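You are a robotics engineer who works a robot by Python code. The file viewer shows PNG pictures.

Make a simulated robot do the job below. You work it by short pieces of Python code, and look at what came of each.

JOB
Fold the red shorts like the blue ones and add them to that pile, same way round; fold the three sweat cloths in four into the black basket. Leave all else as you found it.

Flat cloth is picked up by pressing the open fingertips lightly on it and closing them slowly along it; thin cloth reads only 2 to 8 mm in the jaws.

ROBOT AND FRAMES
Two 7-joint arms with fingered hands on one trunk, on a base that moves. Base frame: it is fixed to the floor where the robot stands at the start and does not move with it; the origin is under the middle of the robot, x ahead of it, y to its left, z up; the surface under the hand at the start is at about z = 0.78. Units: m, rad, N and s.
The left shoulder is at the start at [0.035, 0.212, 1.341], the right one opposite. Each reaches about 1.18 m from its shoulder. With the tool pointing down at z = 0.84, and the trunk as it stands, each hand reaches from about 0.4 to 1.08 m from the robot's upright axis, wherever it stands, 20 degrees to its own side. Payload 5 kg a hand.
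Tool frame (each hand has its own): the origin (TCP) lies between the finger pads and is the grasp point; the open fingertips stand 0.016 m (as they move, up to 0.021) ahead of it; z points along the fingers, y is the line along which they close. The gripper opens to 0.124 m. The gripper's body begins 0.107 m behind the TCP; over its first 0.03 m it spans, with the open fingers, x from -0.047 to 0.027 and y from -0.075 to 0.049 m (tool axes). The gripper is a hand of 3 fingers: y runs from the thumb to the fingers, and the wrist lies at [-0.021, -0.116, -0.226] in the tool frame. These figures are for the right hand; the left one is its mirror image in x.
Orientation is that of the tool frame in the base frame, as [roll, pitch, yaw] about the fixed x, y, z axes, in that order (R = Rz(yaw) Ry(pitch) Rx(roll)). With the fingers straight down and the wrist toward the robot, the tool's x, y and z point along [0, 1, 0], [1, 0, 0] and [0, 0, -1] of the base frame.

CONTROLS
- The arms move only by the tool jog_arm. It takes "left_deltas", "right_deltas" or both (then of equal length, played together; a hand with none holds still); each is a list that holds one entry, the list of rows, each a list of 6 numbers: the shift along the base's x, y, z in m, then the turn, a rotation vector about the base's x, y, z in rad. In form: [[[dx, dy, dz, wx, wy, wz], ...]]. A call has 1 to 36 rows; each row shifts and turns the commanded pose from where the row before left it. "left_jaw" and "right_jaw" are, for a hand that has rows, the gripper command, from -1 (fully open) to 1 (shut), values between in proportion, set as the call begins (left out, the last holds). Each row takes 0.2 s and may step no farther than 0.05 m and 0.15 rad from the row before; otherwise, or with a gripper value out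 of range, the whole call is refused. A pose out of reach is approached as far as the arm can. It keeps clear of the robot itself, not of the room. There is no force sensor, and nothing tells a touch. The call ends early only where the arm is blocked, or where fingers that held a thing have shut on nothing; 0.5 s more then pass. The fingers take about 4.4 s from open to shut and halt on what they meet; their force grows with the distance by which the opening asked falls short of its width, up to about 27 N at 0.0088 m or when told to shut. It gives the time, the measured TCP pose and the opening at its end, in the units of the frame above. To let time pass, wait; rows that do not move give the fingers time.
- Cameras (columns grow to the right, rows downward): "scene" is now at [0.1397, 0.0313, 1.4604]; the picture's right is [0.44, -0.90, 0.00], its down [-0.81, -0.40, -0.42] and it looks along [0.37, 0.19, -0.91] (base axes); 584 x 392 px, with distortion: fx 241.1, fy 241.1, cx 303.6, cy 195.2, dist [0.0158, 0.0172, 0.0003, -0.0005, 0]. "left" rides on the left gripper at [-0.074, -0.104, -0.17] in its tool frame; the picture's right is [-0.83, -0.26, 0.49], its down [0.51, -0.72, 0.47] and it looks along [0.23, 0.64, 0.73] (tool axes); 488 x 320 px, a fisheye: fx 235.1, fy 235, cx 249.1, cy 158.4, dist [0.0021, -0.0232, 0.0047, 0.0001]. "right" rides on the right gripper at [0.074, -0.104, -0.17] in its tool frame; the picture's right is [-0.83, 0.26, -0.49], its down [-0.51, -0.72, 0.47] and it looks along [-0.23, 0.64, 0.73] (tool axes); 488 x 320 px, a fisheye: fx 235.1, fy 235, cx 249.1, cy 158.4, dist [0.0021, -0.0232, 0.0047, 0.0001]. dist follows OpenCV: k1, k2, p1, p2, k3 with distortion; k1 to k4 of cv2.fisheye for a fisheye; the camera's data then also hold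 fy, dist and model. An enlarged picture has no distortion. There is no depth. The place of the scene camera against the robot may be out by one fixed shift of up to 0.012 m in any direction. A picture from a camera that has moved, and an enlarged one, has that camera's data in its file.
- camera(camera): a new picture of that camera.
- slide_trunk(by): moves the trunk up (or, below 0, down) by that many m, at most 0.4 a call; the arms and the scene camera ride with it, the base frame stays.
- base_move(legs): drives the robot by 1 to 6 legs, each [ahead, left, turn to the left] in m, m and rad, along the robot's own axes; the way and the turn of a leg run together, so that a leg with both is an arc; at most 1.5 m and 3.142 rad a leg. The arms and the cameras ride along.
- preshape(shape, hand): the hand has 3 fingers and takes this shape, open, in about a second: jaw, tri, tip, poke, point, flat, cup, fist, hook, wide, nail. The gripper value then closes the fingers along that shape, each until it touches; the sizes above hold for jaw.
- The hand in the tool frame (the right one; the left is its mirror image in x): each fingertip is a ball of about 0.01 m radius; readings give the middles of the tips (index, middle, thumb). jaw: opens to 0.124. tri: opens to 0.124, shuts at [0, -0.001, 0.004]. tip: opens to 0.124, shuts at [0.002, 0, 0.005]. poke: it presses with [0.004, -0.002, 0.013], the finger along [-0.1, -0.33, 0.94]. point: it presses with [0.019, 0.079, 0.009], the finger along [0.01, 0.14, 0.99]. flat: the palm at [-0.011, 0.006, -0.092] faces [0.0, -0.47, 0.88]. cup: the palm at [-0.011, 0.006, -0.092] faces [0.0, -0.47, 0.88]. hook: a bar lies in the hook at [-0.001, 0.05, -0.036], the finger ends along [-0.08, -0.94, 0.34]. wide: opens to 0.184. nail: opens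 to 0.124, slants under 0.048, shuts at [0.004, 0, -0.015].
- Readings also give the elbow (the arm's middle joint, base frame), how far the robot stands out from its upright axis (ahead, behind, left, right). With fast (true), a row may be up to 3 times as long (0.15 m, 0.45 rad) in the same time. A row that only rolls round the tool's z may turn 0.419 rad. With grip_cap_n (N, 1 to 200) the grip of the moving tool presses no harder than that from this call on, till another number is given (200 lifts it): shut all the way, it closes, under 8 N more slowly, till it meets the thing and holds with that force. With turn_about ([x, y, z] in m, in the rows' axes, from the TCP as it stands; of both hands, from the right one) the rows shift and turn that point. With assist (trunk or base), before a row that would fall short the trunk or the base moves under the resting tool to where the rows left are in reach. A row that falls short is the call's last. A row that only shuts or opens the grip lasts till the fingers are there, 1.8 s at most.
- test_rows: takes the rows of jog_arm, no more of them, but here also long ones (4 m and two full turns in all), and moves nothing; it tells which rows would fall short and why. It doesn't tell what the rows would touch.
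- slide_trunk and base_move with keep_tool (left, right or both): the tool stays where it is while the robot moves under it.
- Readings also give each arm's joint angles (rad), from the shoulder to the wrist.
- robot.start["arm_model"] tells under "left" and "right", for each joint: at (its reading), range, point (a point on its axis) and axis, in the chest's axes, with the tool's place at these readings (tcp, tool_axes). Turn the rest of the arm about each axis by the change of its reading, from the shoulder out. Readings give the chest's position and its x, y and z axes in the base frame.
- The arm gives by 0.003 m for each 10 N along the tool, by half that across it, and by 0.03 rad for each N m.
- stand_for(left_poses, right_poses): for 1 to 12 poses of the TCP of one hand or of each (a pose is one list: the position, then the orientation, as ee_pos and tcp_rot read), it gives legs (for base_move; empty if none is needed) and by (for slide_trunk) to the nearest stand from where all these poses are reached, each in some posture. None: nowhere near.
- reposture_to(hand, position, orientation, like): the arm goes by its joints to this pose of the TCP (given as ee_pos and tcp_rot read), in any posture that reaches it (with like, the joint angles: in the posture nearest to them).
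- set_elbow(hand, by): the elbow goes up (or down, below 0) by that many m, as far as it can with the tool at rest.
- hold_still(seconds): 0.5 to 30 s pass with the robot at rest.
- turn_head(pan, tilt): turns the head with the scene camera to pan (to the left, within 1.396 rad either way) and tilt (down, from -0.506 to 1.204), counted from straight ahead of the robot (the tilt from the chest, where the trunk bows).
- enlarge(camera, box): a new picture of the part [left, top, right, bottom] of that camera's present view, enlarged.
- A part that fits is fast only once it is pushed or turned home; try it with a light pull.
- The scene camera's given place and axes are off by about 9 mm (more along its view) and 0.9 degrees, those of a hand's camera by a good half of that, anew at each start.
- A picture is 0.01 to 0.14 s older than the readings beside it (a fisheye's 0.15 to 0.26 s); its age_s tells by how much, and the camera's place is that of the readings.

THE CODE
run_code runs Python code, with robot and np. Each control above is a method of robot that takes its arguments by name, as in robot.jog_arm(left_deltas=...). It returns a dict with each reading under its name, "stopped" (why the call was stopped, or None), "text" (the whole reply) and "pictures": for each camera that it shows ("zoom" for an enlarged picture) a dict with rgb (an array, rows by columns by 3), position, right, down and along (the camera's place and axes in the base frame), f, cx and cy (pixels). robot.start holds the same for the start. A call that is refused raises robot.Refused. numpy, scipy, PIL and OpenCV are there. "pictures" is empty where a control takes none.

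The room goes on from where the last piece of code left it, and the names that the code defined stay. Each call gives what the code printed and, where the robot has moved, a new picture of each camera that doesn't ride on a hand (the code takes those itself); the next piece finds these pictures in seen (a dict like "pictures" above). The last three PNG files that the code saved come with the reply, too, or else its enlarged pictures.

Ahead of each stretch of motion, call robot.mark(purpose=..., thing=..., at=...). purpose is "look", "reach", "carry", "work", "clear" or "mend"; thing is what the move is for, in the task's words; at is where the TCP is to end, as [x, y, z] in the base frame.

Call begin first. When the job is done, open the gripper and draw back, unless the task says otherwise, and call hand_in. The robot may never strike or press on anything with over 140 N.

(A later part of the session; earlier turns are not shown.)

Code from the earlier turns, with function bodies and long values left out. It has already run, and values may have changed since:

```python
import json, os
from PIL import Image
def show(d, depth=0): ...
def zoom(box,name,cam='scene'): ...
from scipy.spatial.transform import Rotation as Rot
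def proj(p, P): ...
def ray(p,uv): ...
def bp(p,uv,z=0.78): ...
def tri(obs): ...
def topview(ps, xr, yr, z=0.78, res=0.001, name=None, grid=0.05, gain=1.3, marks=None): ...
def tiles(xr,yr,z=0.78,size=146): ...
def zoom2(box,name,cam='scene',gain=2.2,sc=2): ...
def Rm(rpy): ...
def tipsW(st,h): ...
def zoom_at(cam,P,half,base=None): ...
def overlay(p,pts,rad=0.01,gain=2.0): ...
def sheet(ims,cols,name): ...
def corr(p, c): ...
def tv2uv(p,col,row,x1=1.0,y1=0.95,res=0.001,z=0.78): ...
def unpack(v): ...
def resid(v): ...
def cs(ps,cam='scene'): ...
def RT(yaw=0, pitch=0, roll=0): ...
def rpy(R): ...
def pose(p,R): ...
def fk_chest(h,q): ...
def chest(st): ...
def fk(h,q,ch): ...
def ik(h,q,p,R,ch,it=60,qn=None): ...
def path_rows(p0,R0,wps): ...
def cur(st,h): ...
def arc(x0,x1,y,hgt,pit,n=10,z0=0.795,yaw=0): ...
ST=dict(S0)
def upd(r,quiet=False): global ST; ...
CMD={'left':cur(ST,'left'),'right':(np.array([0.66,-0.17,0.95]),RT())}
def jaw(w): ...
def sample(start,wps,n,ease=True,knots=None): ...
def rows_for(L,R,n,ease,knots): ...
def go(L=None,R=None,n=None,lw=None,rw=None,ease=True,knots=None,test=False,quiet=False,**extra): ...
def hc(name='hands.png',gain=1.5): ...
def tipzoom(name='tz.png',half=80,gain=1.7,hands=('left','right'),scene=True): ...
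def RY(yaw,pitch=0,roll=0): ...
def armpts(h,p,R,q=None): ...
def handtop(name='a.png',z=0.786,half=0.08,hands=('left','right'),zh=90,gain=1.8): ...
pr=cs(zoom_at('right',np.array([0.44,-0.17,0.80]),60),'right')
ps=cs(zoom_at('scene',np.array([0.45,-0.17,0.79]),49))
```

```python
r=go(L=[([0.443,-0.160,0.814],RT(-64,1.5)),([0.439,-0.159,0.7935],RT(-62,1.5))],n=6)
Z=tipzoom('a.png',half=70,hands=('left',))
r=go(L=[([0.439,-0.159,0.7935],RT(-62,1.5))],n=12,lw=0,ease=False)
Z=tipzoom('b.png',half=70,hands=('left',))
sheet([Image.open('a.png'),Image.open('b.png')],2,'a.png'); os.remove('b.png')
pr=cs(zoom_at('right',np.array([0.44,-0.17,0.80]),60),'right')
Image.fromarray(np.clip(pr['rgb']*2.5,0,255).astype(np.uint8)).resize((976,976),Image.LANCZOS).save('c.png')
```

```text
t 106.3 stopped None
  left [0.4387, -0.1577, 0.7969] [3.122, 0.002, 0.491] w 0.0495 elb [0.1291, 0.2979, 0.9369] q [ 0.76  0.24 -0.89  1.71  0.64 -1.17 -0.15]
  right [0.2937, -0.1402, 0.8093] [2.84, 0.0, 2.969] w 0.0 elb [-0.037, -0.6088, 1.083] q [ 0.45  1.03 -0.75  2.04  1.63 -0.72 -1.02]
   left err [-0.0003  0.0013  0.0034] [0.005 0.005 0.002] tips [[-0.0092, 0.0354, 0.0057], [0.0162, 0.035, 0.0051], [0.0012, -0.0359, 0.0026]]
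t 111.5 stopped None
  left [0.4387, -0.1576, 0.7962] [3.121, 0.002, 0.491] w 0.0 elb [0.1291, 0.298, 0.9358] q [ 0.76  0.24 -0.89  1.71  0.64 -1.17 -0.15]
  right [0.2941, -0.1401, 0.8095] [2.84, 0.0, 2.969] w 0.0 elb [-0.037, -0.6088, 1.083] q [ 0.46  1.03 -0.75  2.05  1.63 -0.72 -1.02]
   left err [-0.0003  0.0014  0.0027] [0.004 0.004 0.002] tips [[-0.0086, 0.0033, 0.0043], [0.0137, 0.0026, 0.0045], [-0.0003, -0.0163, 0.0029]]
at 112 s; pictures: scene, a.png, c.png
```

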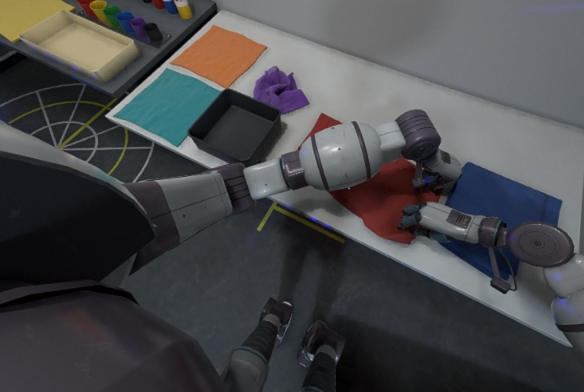

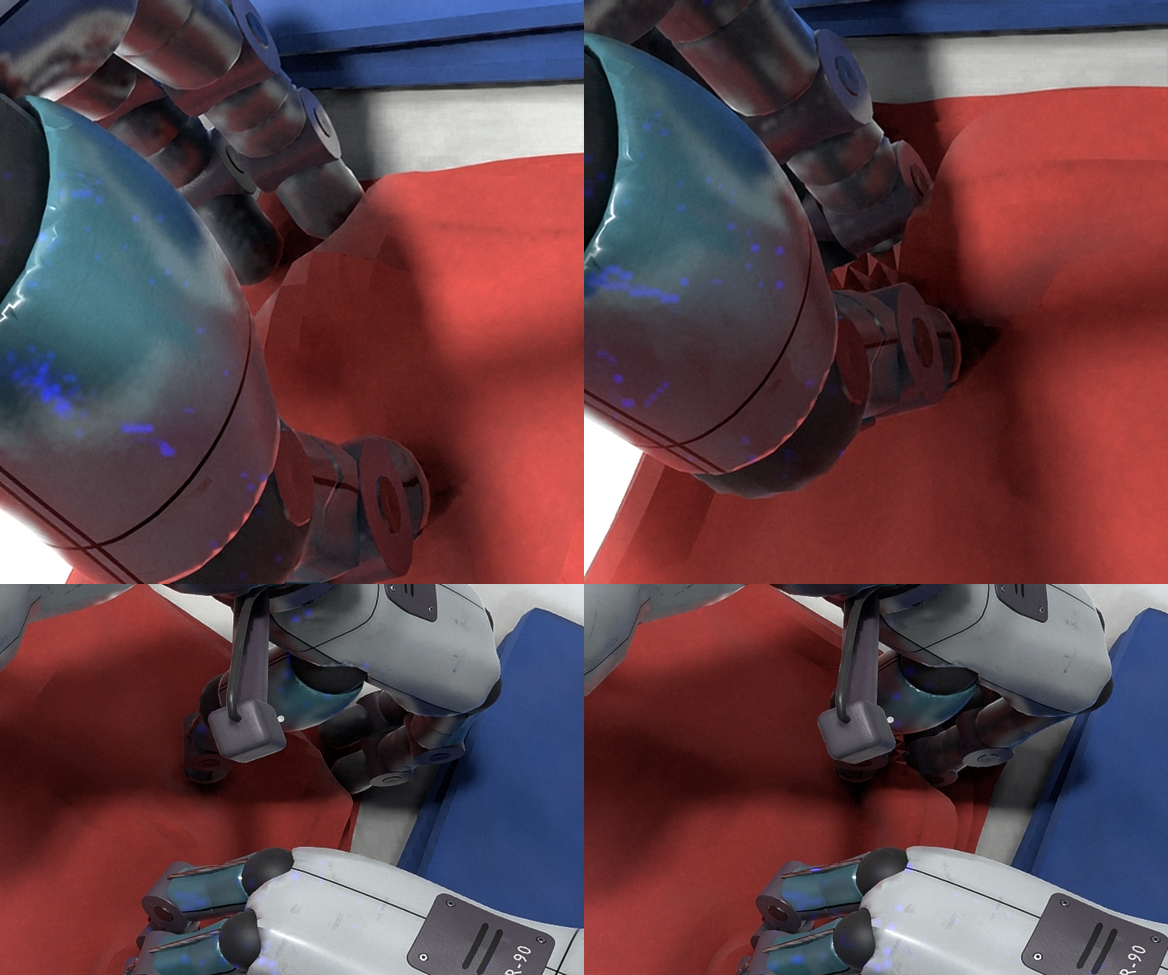

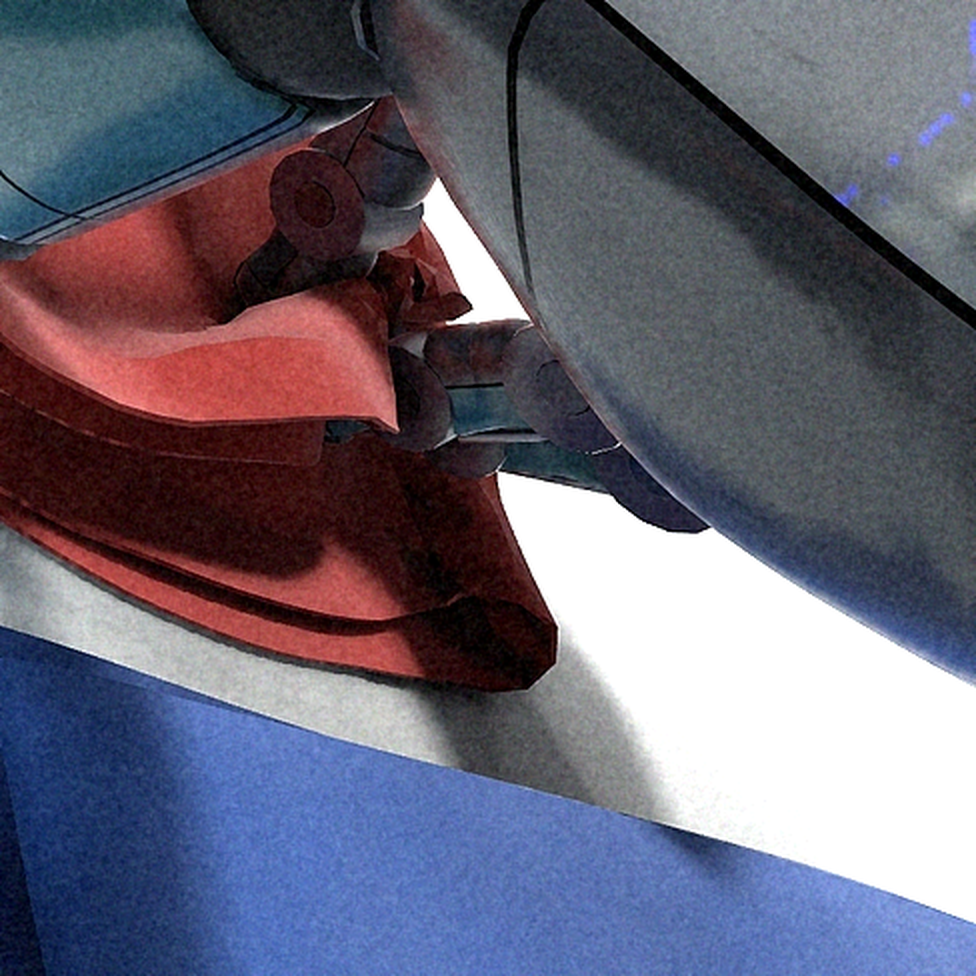

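```python
r=go(L=[([0.440,-0.161,0.803],RT(-62,0))],n=7,lw=0.05)
t0=np.array(r['left_fingertips'])
handtop('b.png',hands=('left',),zh=80,z=0.784)
r=go(L=[([0.440,-0.161,0.7915],RT(-62,-1.0))],n=3)
print(np.array(r['left_fingertips'])-t0)
Z=tipzoom('a.png',half=70,hands=('left',))
```

```text
t 113.4 stopped None
  left [0.4398, -0.1601, 0.8026] [3.138, 0.0, 0.491] w 0.0492 elb [0.1349, 0.2939, 0.9388] q [ 0.78  0.23 -0.89  1.71  0.64 -1.2  -0.14]
  right [0.2941, -0.1402, 0.8092] [2.84, 0.0, 2.969] w 0.0 elb [-0.037, -0.6088, 1.083] q [ 0.46  1.03 -0.75  2.05  1.63 -0.72 -1.02]
   left err [-0.0002  0.0009 -0.0004] [-0.003 -0.002  0.002] tips [[-0.0096, 0.0338, 0.0053], [0.0163, 0.0351, 0.0052], [0.0002, -0.0351, 0.0016]]
t 114.2 stopped None
  left [0.4392, -0.1605, 0.7953] [-3.128, -0.002, 0.49] w 0.0501 elb [0.1361, 0.29, 0.939] q [ 0.78  0.22 -0.9   1.69  0.63 -1.2  -0.14]
  right [0.2938, -0.1403, 0.8094] [2.84, 0.0, 2.969] w 0.0 elb [-0.037, -0.6088, 1.083] q [ 0.45  1.03 -0.75  2.04  1.63 -0.72 -1.02]
   left err [-0.0008  0.0005  0.0038] [-0.002 -0.004  0.001] tips [[-0.0093, 0.0351, 0.0047], [0.0163, 0.0351, 0.0052], [0.0014, -0.0357, 0.0021]]
[[ 0.0003  0.0013 -0.0006]
 [ 0.      0.      0.    ]
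 [ 0.0012 -0.0006  0.0005]]
at 114 s; pictures: scene, b.png, a.png
```

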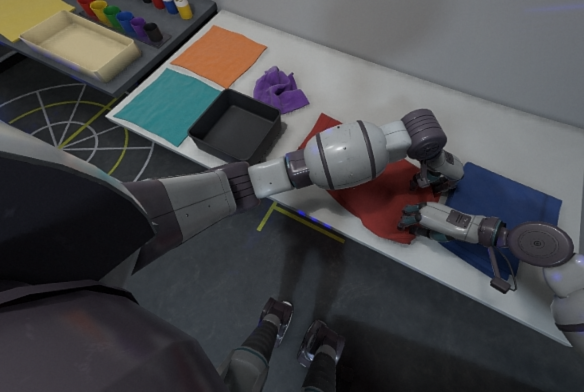

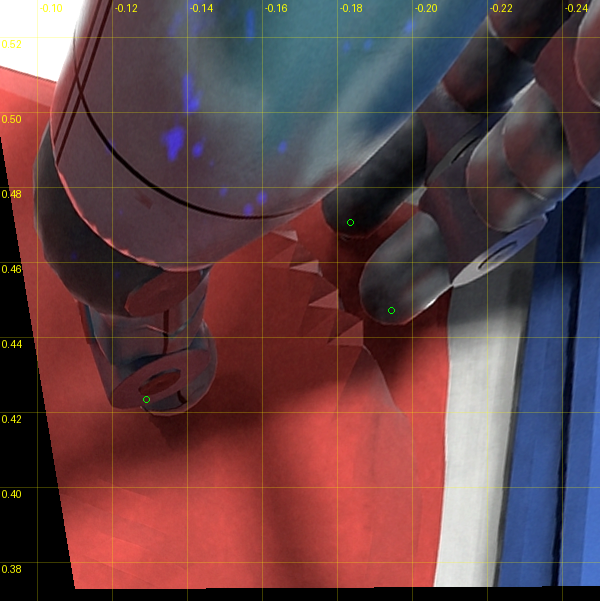

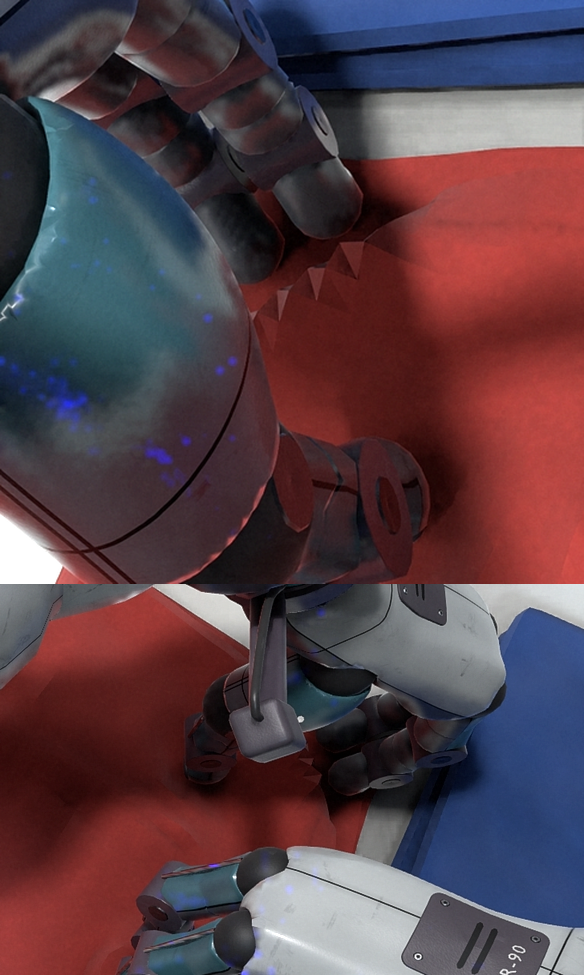

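```python
r=go(L=[([0.439,-0.159,0.7915],RT(-62,-3.5))],n=11,lw=0,ease=False)
Z=tipzoom('a.png',half=70,hands=('left',))
pr=cs(zoom_at('right',np.array([0.44,-0.17,0.80]),60),'right')
Image.fromarray(np.clip(pr['rgb']*2.5,0,255).astype(np.uint8)).resize((976,976),Image.LANCZOS).save('c.png')
```

```text
t 116.9 stopped None
  left [0.439, -0.1597, 0.7954] [-3.087, -0.002, 0.487] w 0.0012 elb [0.1431, 0.2849, 0.943] q [ 0.79  0.21 -0.91  1.68  0.63 -1.24 -0.13]
  right [0.2939, -0.1404, 0.8095] [2.84, 0.0, 2.969] w 0.0 elb [-0.037, -0.6088, 1.083] q [ 0.46  1.03 -0.75  2.05  1.63 -0.72 -1.02]
   left err [ 0.     -0.0007  0.0039] [-0.005 -0.005 -0.002] tips [[-0.008, 0.0062, 0.005], [0.0161, 0.0013, 0.0049], [0.0016, -0.022, 0.0044]]
at 117 s; pictures: scene, a.png, c.png
```

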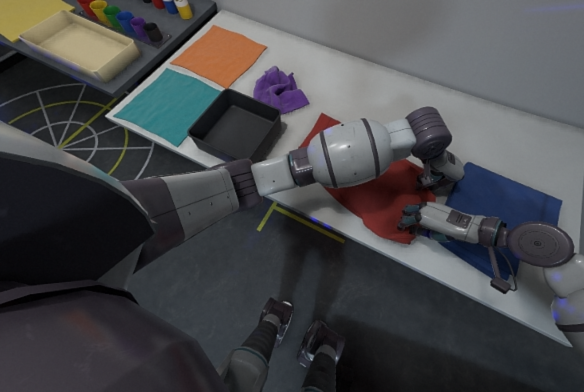

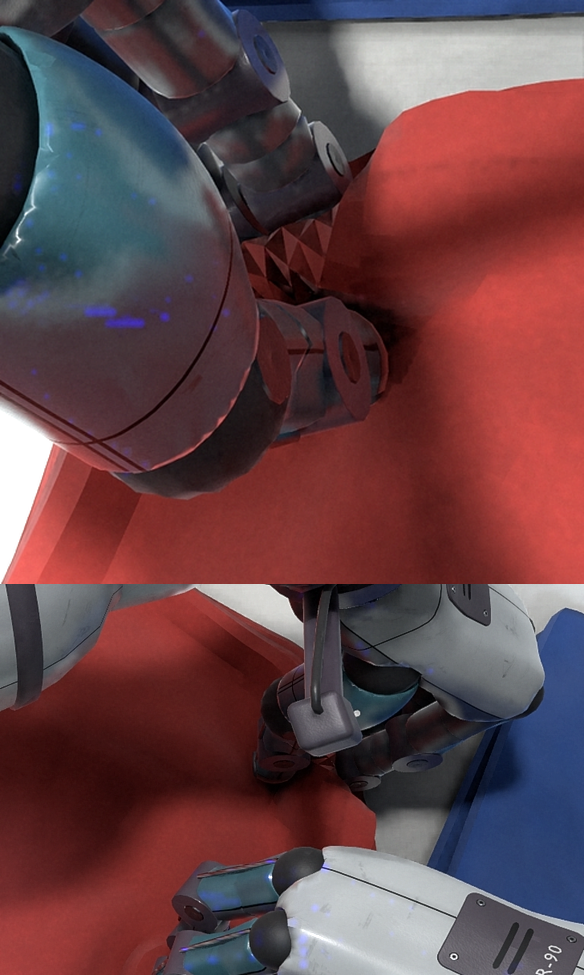

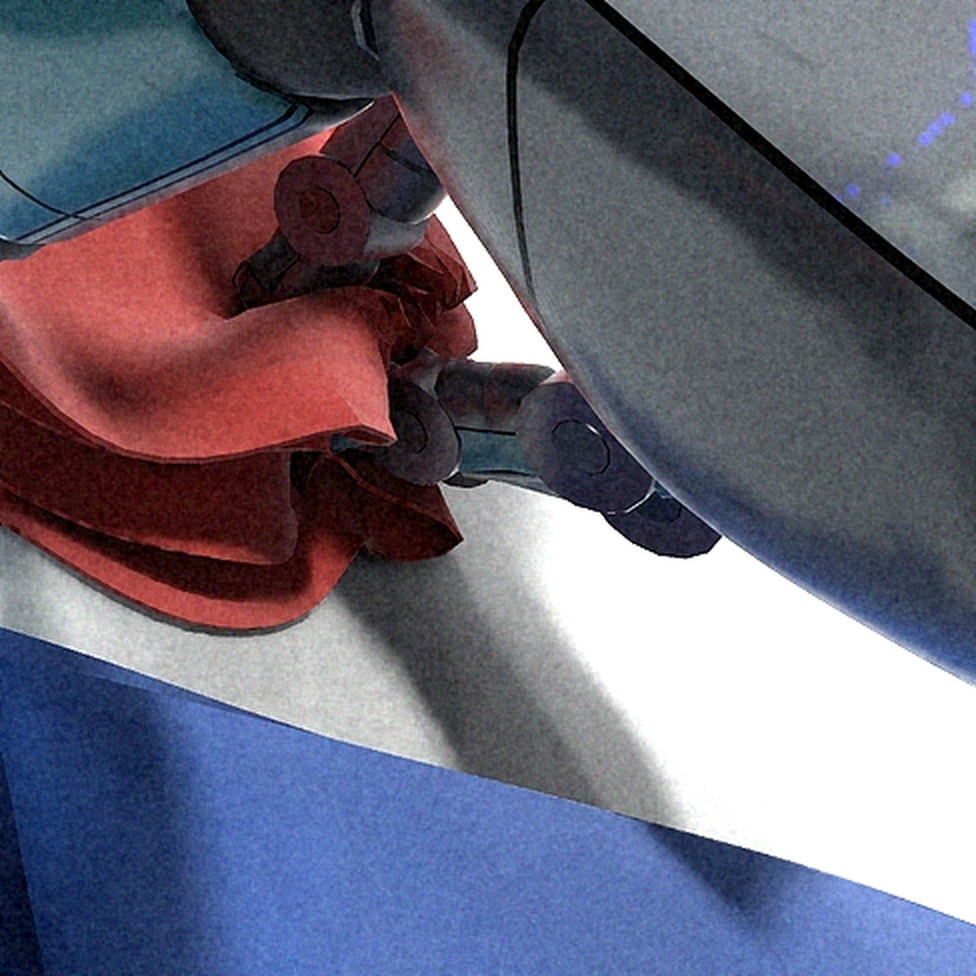

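```python
robot.mark(purpose='carry',thing='red shorts',at=[0.46,-0.158,0.862])
r=go(L=[([0.441,-0.158,0.818],RT(-62,-2)),([0.458,-0.158,0.862],RT(-64,0))],R=[([0.294,-0.141,0.83],RT(80,15)),([0.298,-0.143,0.868],RT(80,8))],n=6)
Z=tipzoom('b.png',half=110)
pr=cs(zoom_at('right',np.array([0.42,-0.17,0.83]),70),'right')
Image.fromarray(np.clip(pr['rgb']*2.5,0,255).astype(np.uint8)).resize((976,976),Image.LANCZOS).save('c.png')
```

```text
t 119.0 stopped None
  left [0.4571, -0.1566, 0.8612] [-3.136, 0.004, 0.457] w 0.0 elb [0.166, 0.291, 0.96] q [ 0.85  0.22 -0.86  1.74  0.71 -1.3  -0.15]
  right [0.2998, -0.1429, 0.8653] [3.012, 0.005, 2.965] w 0.0 elb [-0.0052, -0.6139, 1.1029] q [ 0.6   1.05 -0.78  2.17  1.39 -0.89 -0.66]
   left err [-0.0009  0.0014 -0.0008] [0.003 0.006 0.003] tips [[-0.0092, 0.0033, 0.005], [0.0146, 0.0014, 0.0055], [0.0011, -0.0165, 0.0033]]
   right err [ 0.0018  0.0001 -0.0027] [-0.011 -0.003 -0.002] tips [[0.0121, 0.0108, 0.0053], [-0.0157, 0.0027, 0.0039], [0.0012, -0.0079, 0.0028]]
at 119 s; pictures: scene, b.png, c.png
```

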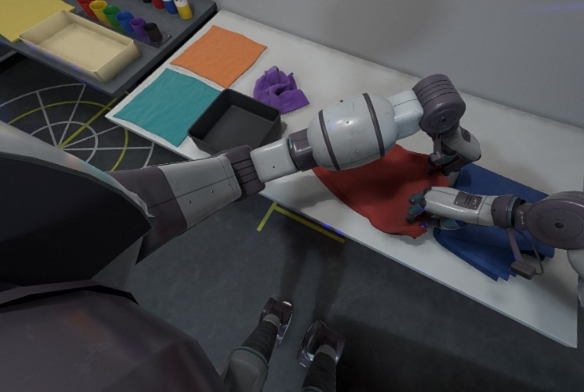

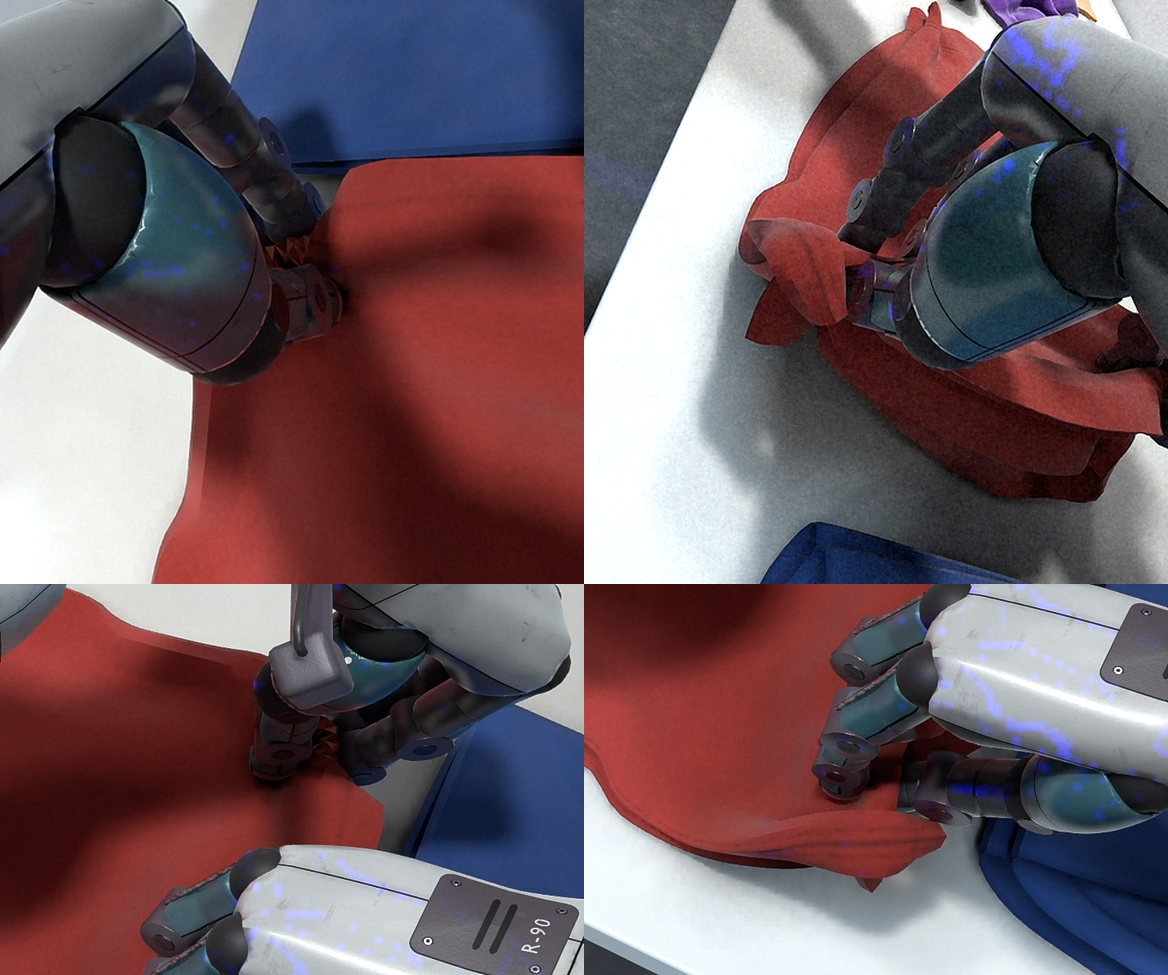

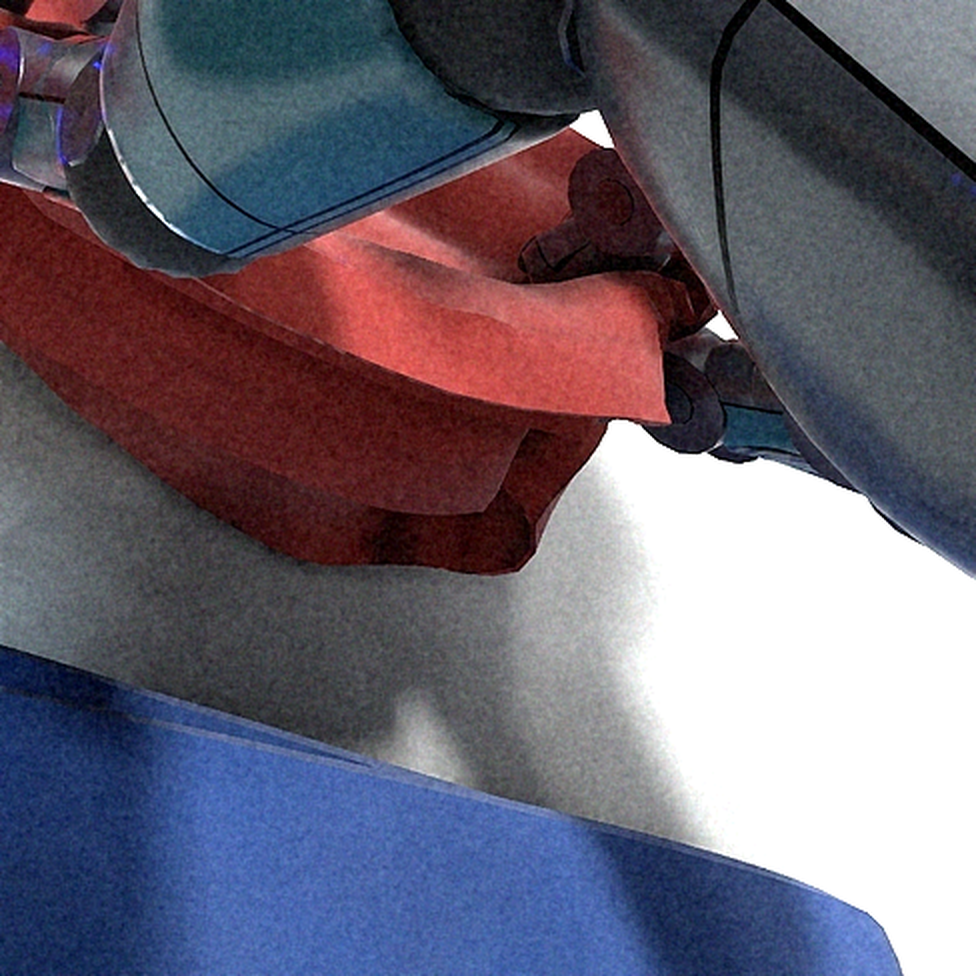

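```python
def base(legs,**kw):
    b0=np.array(ST['robot x, y, heading']); p0={h:cur(ST,h) for h in CMD}
    r=upd(robot.base_move(legs=legs,**kw))
    keep=kw.get('keep_tool')
    for h in CMD:
        if keep in(h,'both'): continue
        p1,R1=cur(r,h); a=np.array(r['robot x, y, heading'])[2]-b0[2]; Rz=Rot.from_euler('z',a).as_matrix()
        CMD[h]=(p1+Rz@(CMD[h][0]-p0[h][0]),R1@p0[h][1].T@CMD[h][1])
    print('base',r['robot x, y, heading'])
    if r['stopped']: print(r['text'])
    return r
robot.mark(purpose='carry',thing='red shorts',at=[0.478,-0.40,0.89])
r=go(L=[([0.476,-0.168,0.888],RT(-66,8))],R=[([0.318,-0.155,0.893],RT(80,0))],n=4,quiet=True)
r=base([[0,-0.23,0]])
Z=tipzoom('b.png',half=130)
T=tiles((0.2,0.7),(-0.56,0.15),size=195)
topview(cs(T),(0.15,0.75),(-0.6,0.2),z=0.79,res=0.0007,name='top.png');
```

```text
t 122.3 stopped stopped in leg 1: the robot was blocked (the scanner: something stands in the base's way); the commanded pose is now the measured one
  left [0.4744, -0.1669, 0.8879] [3.005, 0.002, 0.418] w 0.0 elb [0.1641, 0.2969, 0.959] q [ 0.84  0.23 -0.82  1.75  0.78 -1.19 -0.23]
  right [0.32, -0.1543, 0.8902] [-3.133, -0.002, 2.966] w 0.0 elb [0.03, -0.603, 1.1039] q [ 0.72  1.01 -0.8   2.17  1.32 -1.08 -0.54]
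base [-0.148, -0.0017, 0.001]
time: 122.3
left_ee_pos: [0.4744, -0.1669, 0.8879]
left_tcp_rot: [3.005, 0.002, 0.418]
left_gripper_width: 0.0
left_shape: jaw
left_fingertips: [[-0.0092, 0.0033, 0.005], [0.0146, 0.0014, 0.0055], [-0.0001, -0.0167, 0.0022]]
left_joint angles: [0.845, 0.234, -0.819, 1.747, 0.784, -1.189, -0.23]
left_elbow: [0.1641, 0.2969, 0.959]
right_ee_pos: [0.32, -0.1543, 0.8902]
right_tcp_rot: [-3.133, -0.002, 2.966]
right_gripper_width: 0.0
right_shape: jaw
right_fingertips: [[0.0121, 0.0108, 0.0053], [-0.0157, 0.0027, 0.0039], [0.0012, -0.0079, 0.0028]]
right_joint angles: [0.719, 1.012, -0.798, 2.175, 1.325, -1.082, -0.541]
right_elbow: [0.03, -0.603, 1.1039]
trunk travel left (down, up): [-0.525, 0.039]
robot x, y, heading: [-0.148, -0.0017, 0.001]
stands out: [0.67, 0.26, 0.38, 0.7]
chest position: [-0.1327, -0.0, 1.3464]
chest axes: [[0.9643, 0.001, -0.2647], [-0.001, 1.0, 0.0], [0.2647, 0.0003, 0.9643]]
head pan, tilt: [0.459, 1.14]
stopped in leg 1: the robot was blocked (the scanner: something stands in the base's way); the commanded pose is now the measured one
at 122 s; pictures: scene, b.png, top.png
```

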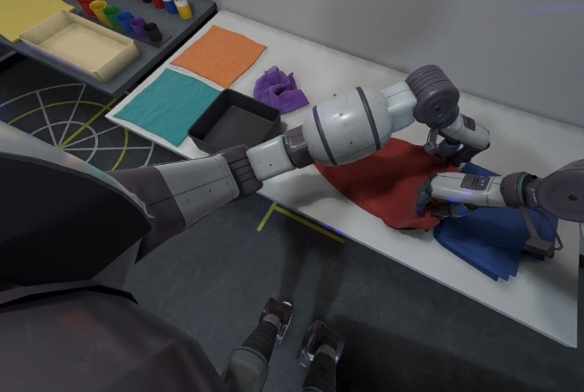

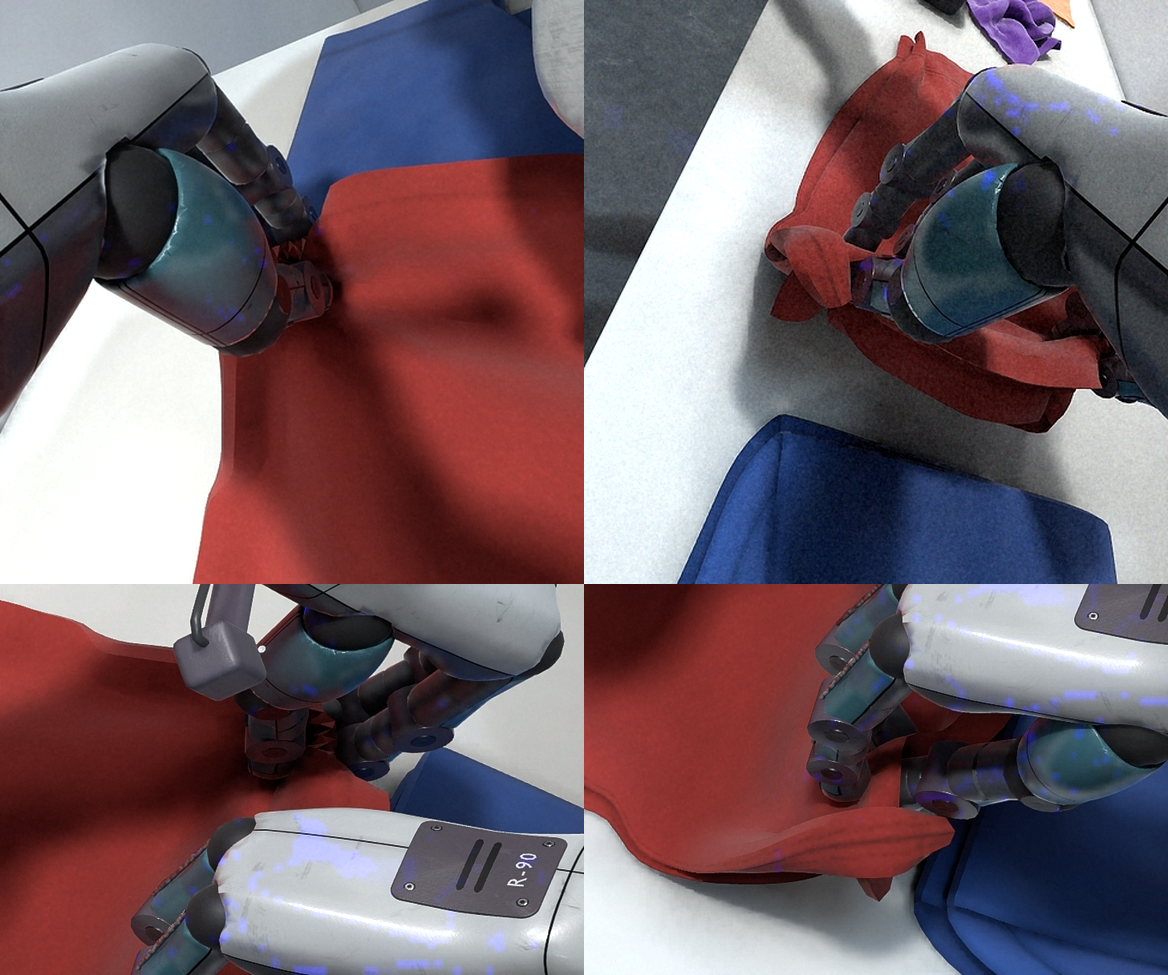

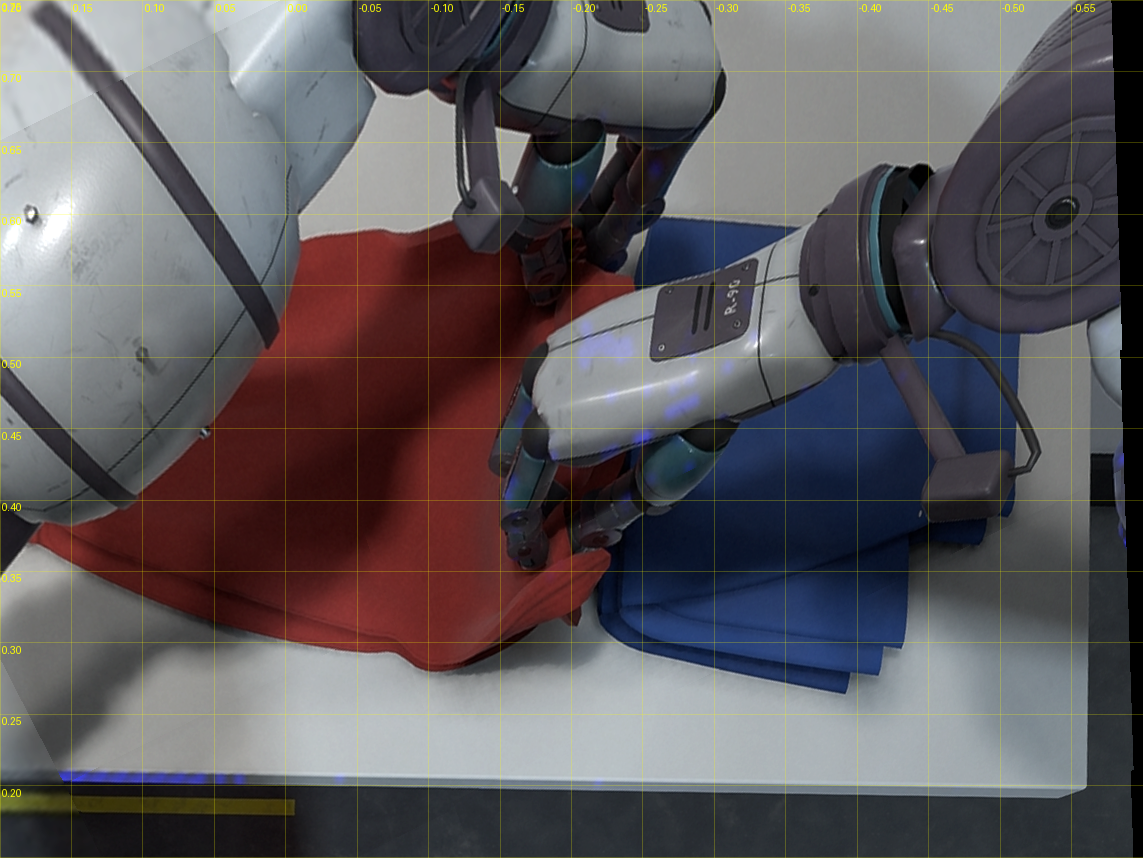

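```python
p=cs(robot.camera(camera='scene')['pictures']['scene'])
topview(p,(-1.2,0.6),(-1.6,1.6),z=0.0,res=0.002,name='a.png',grid=0.2,gain=3.0,marks=[[-0.148,0]])
H=hc(gain=2.5)
```

```text
at 122 s; pictures: a.png, hands.png
```

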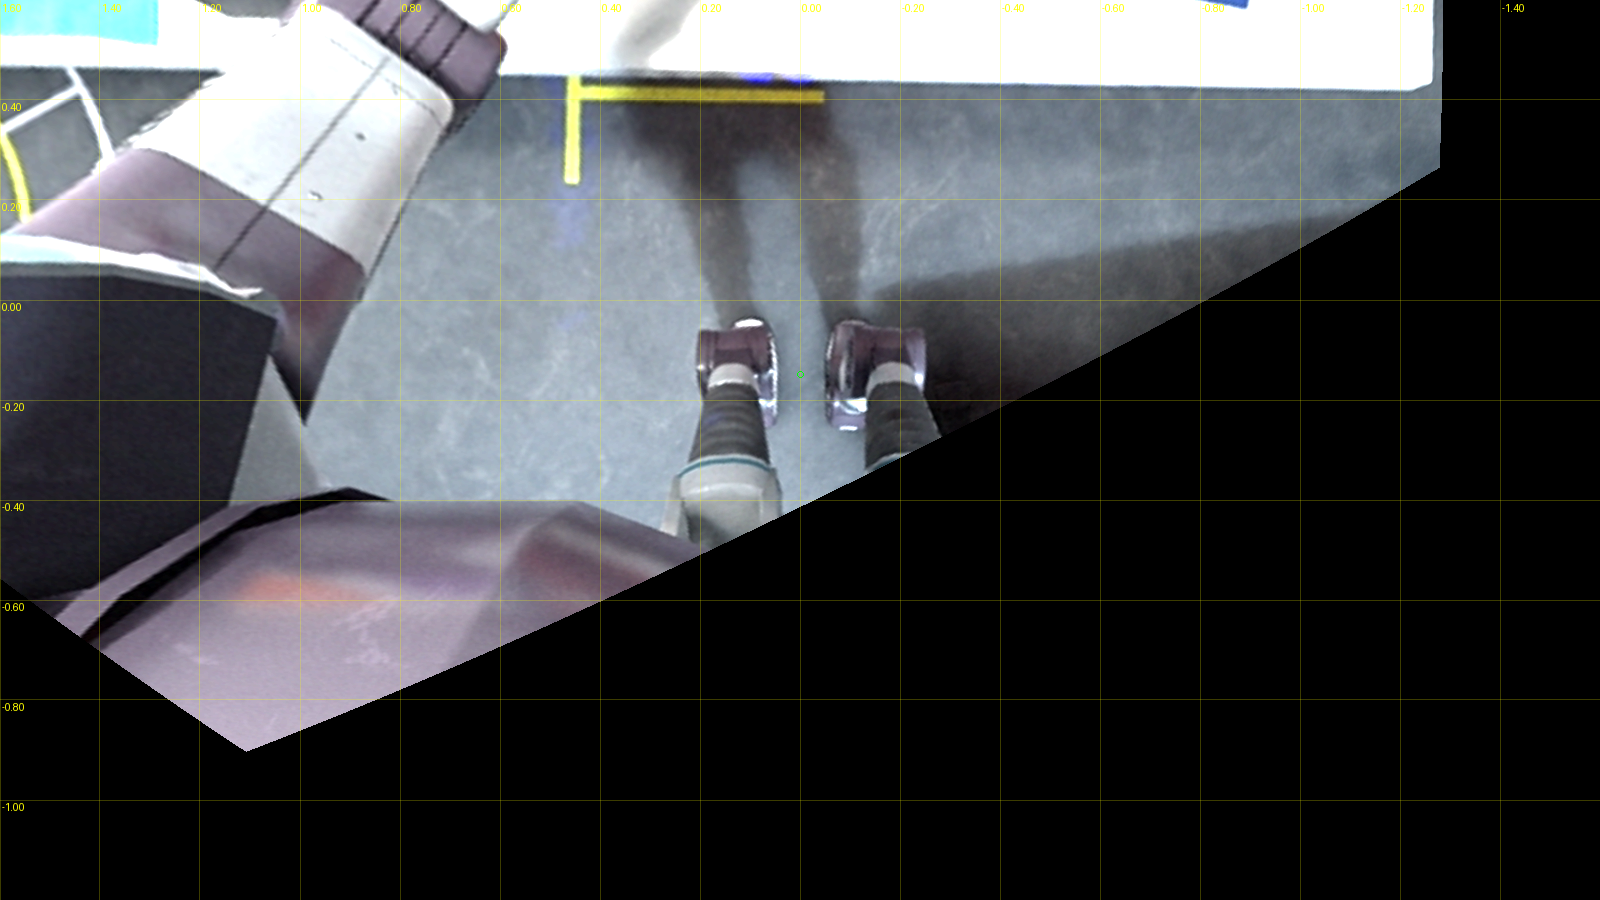

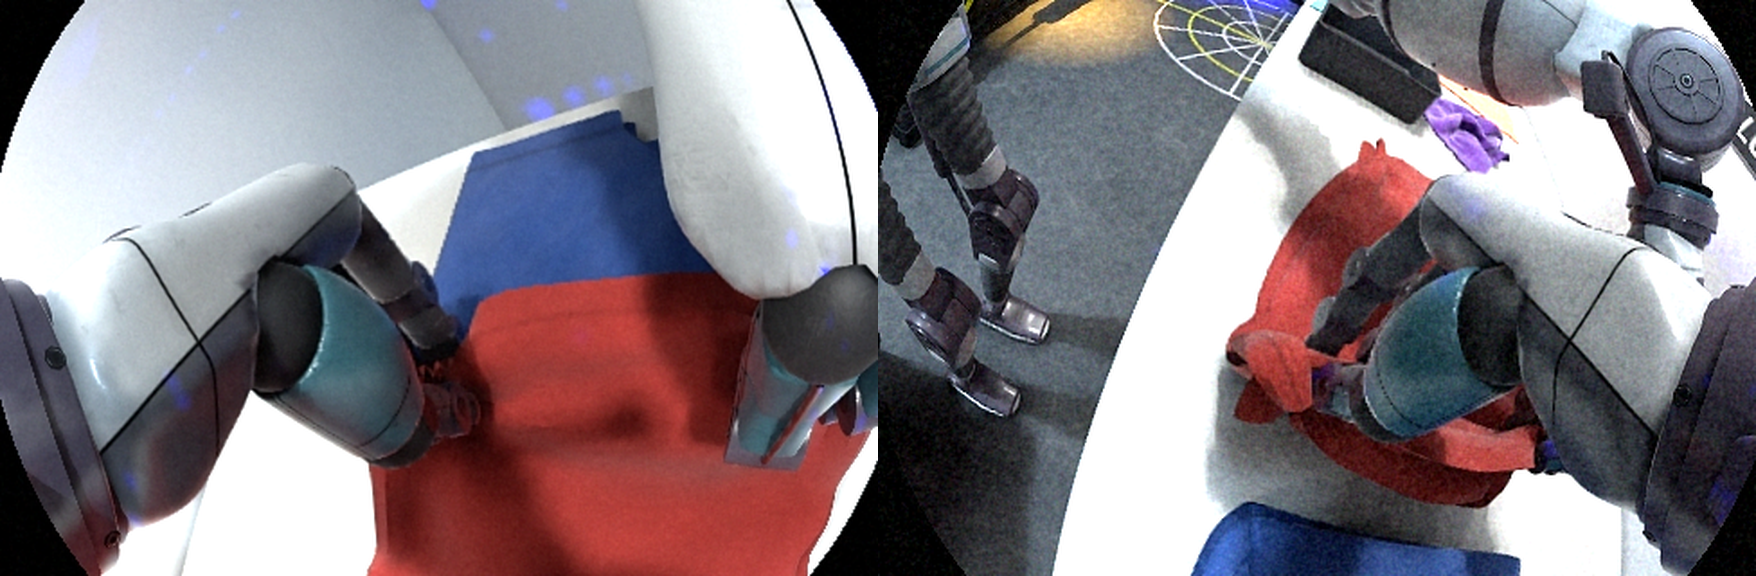

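```python
robot.mark(purpose='look',thing='what blocks the way to the blue pile',at=[0.32,-0.154,0.89])
r=upd(robot.turn_head(pan=-1.0,tilt=1.14))
p=cs(robot.camera(camera='scene')['pictures']['scene'])
Image.fromarray(np.clip(p['rgb']*2.0,0,255).astype(np.uint8)).resize((1460,980),Image.LANCZOS).save('b.png')
topview(p,(-1.2,0.6),(-1.8,0.6),z=0.0,res=0.002,name='a.png',grid=0.2,gain=3.0,marks=[[-0.148,0]]);
PSR=p
```

```text
t 124.3 stopped None
  left [0.4744, -0.1669, 0.8879] [3.005, 0.002, 0.418] w 0.0 elb [0.1641, 0.2969, 0.959] q [ 0.84  0.23 -0.82  1.75  0.78 -1.19 -0.23]
  right [0.32, -0.1543, 0.8902] [-3.133, -0.002, 2.966] w 0.0 elb [0.03, -0.603, 1.1039] q [ 0.72  1.01 -0.8   2.17  1.32 -1.08 -0.54]
at 124 s; pictures: scene, b.png, a.png
```

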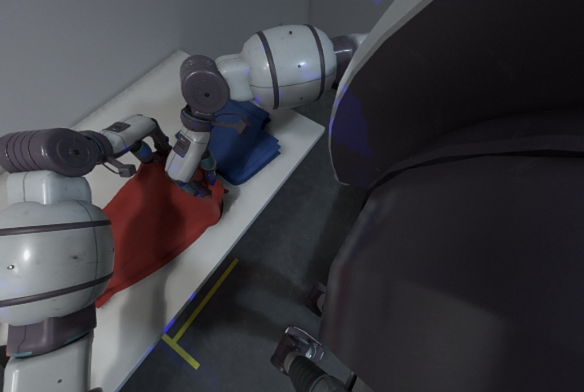

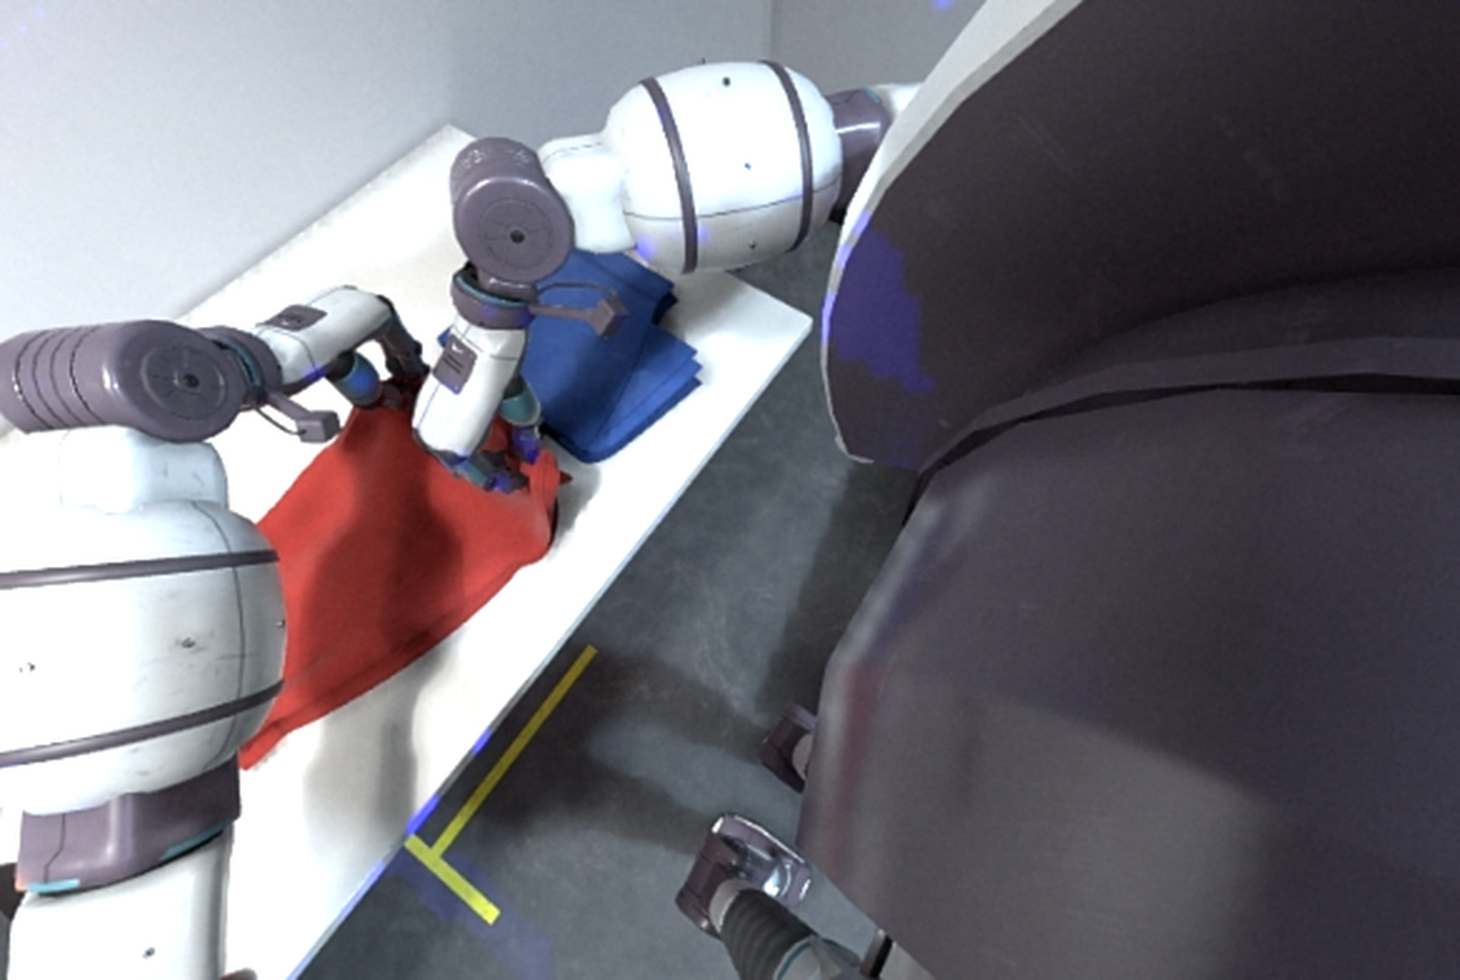

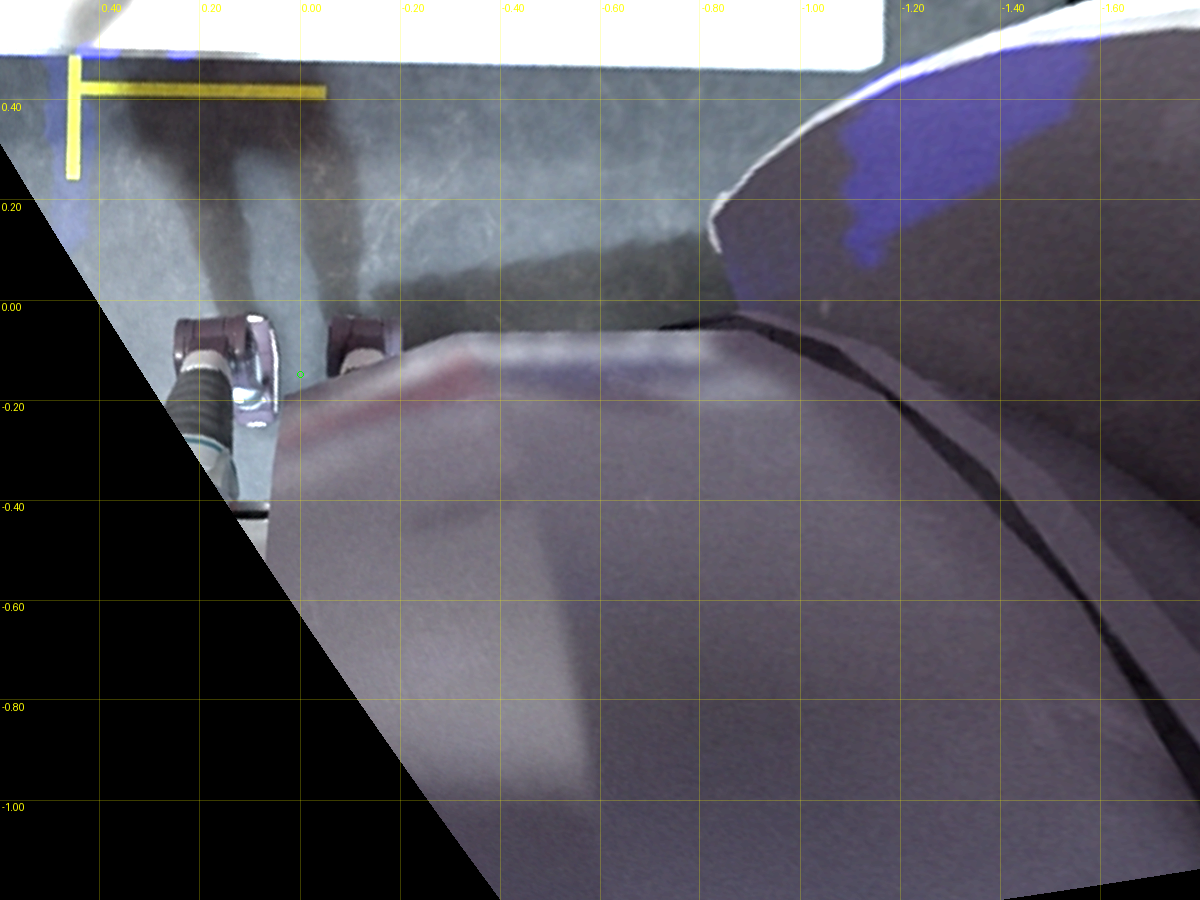

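```python
topview(cs(H['right'],'right'),(-1.2,0.6),(-1.4,1.6),z=0.0,res=0.002,name='a.png',grid=0.2,gain=3.5,marks=[[-0.148,0]]);
L=[([0.478,-0.28,0.888],RT(-68,8)),([0.474,-0.395,0.885],RT(-70,8))]
Rr=[([0.322,-0.268,0.893],RT(78,0)),([0.318,-0.39,0.89],RT(72,0))]
for h,W in [('left',L),('right',Rr)]:
    q=None
    for p,R in sample(CMD[h],W,8):
        q,e,pts=armpts(h,p,R,q)
    print(h,q,e,pts[3],pts[5])
go(L=L,R=Rr,n=12,test=True)
```

```text
left [ 0.9685 -0.1545 -0.9518  1.3404  0.6552 -1.0897 -0.2155] 9.271467452721678e-07 [0.2042 0.1096 0.9966] [ 0.4441 -0.2505  1.0922]
right [ 0.4712  1.464  -0.6446  2.0023  1.8673 -0.8022 -1.0532] 2.022035374370485e-06 [-0.0699 -0.6851  1.2759] [ 0.3026 -0.5068  1.1155]
TEST 0.026 0.021 every row is in reach
left fingertips at the last pose, as now bent (base frame): [[0.465, -0.401, 0.88], [0.487, -0.39, 0.88], [0.467, -0.38, 0.88]]
right fingertips at the last pose, as now bent (base frame): [[0.311, -0.375, 0.883], [0.335, -0.391, 0.884], [0.315, -0.396, 0.885]]
at 124 s; pictures: scene, a.png
```

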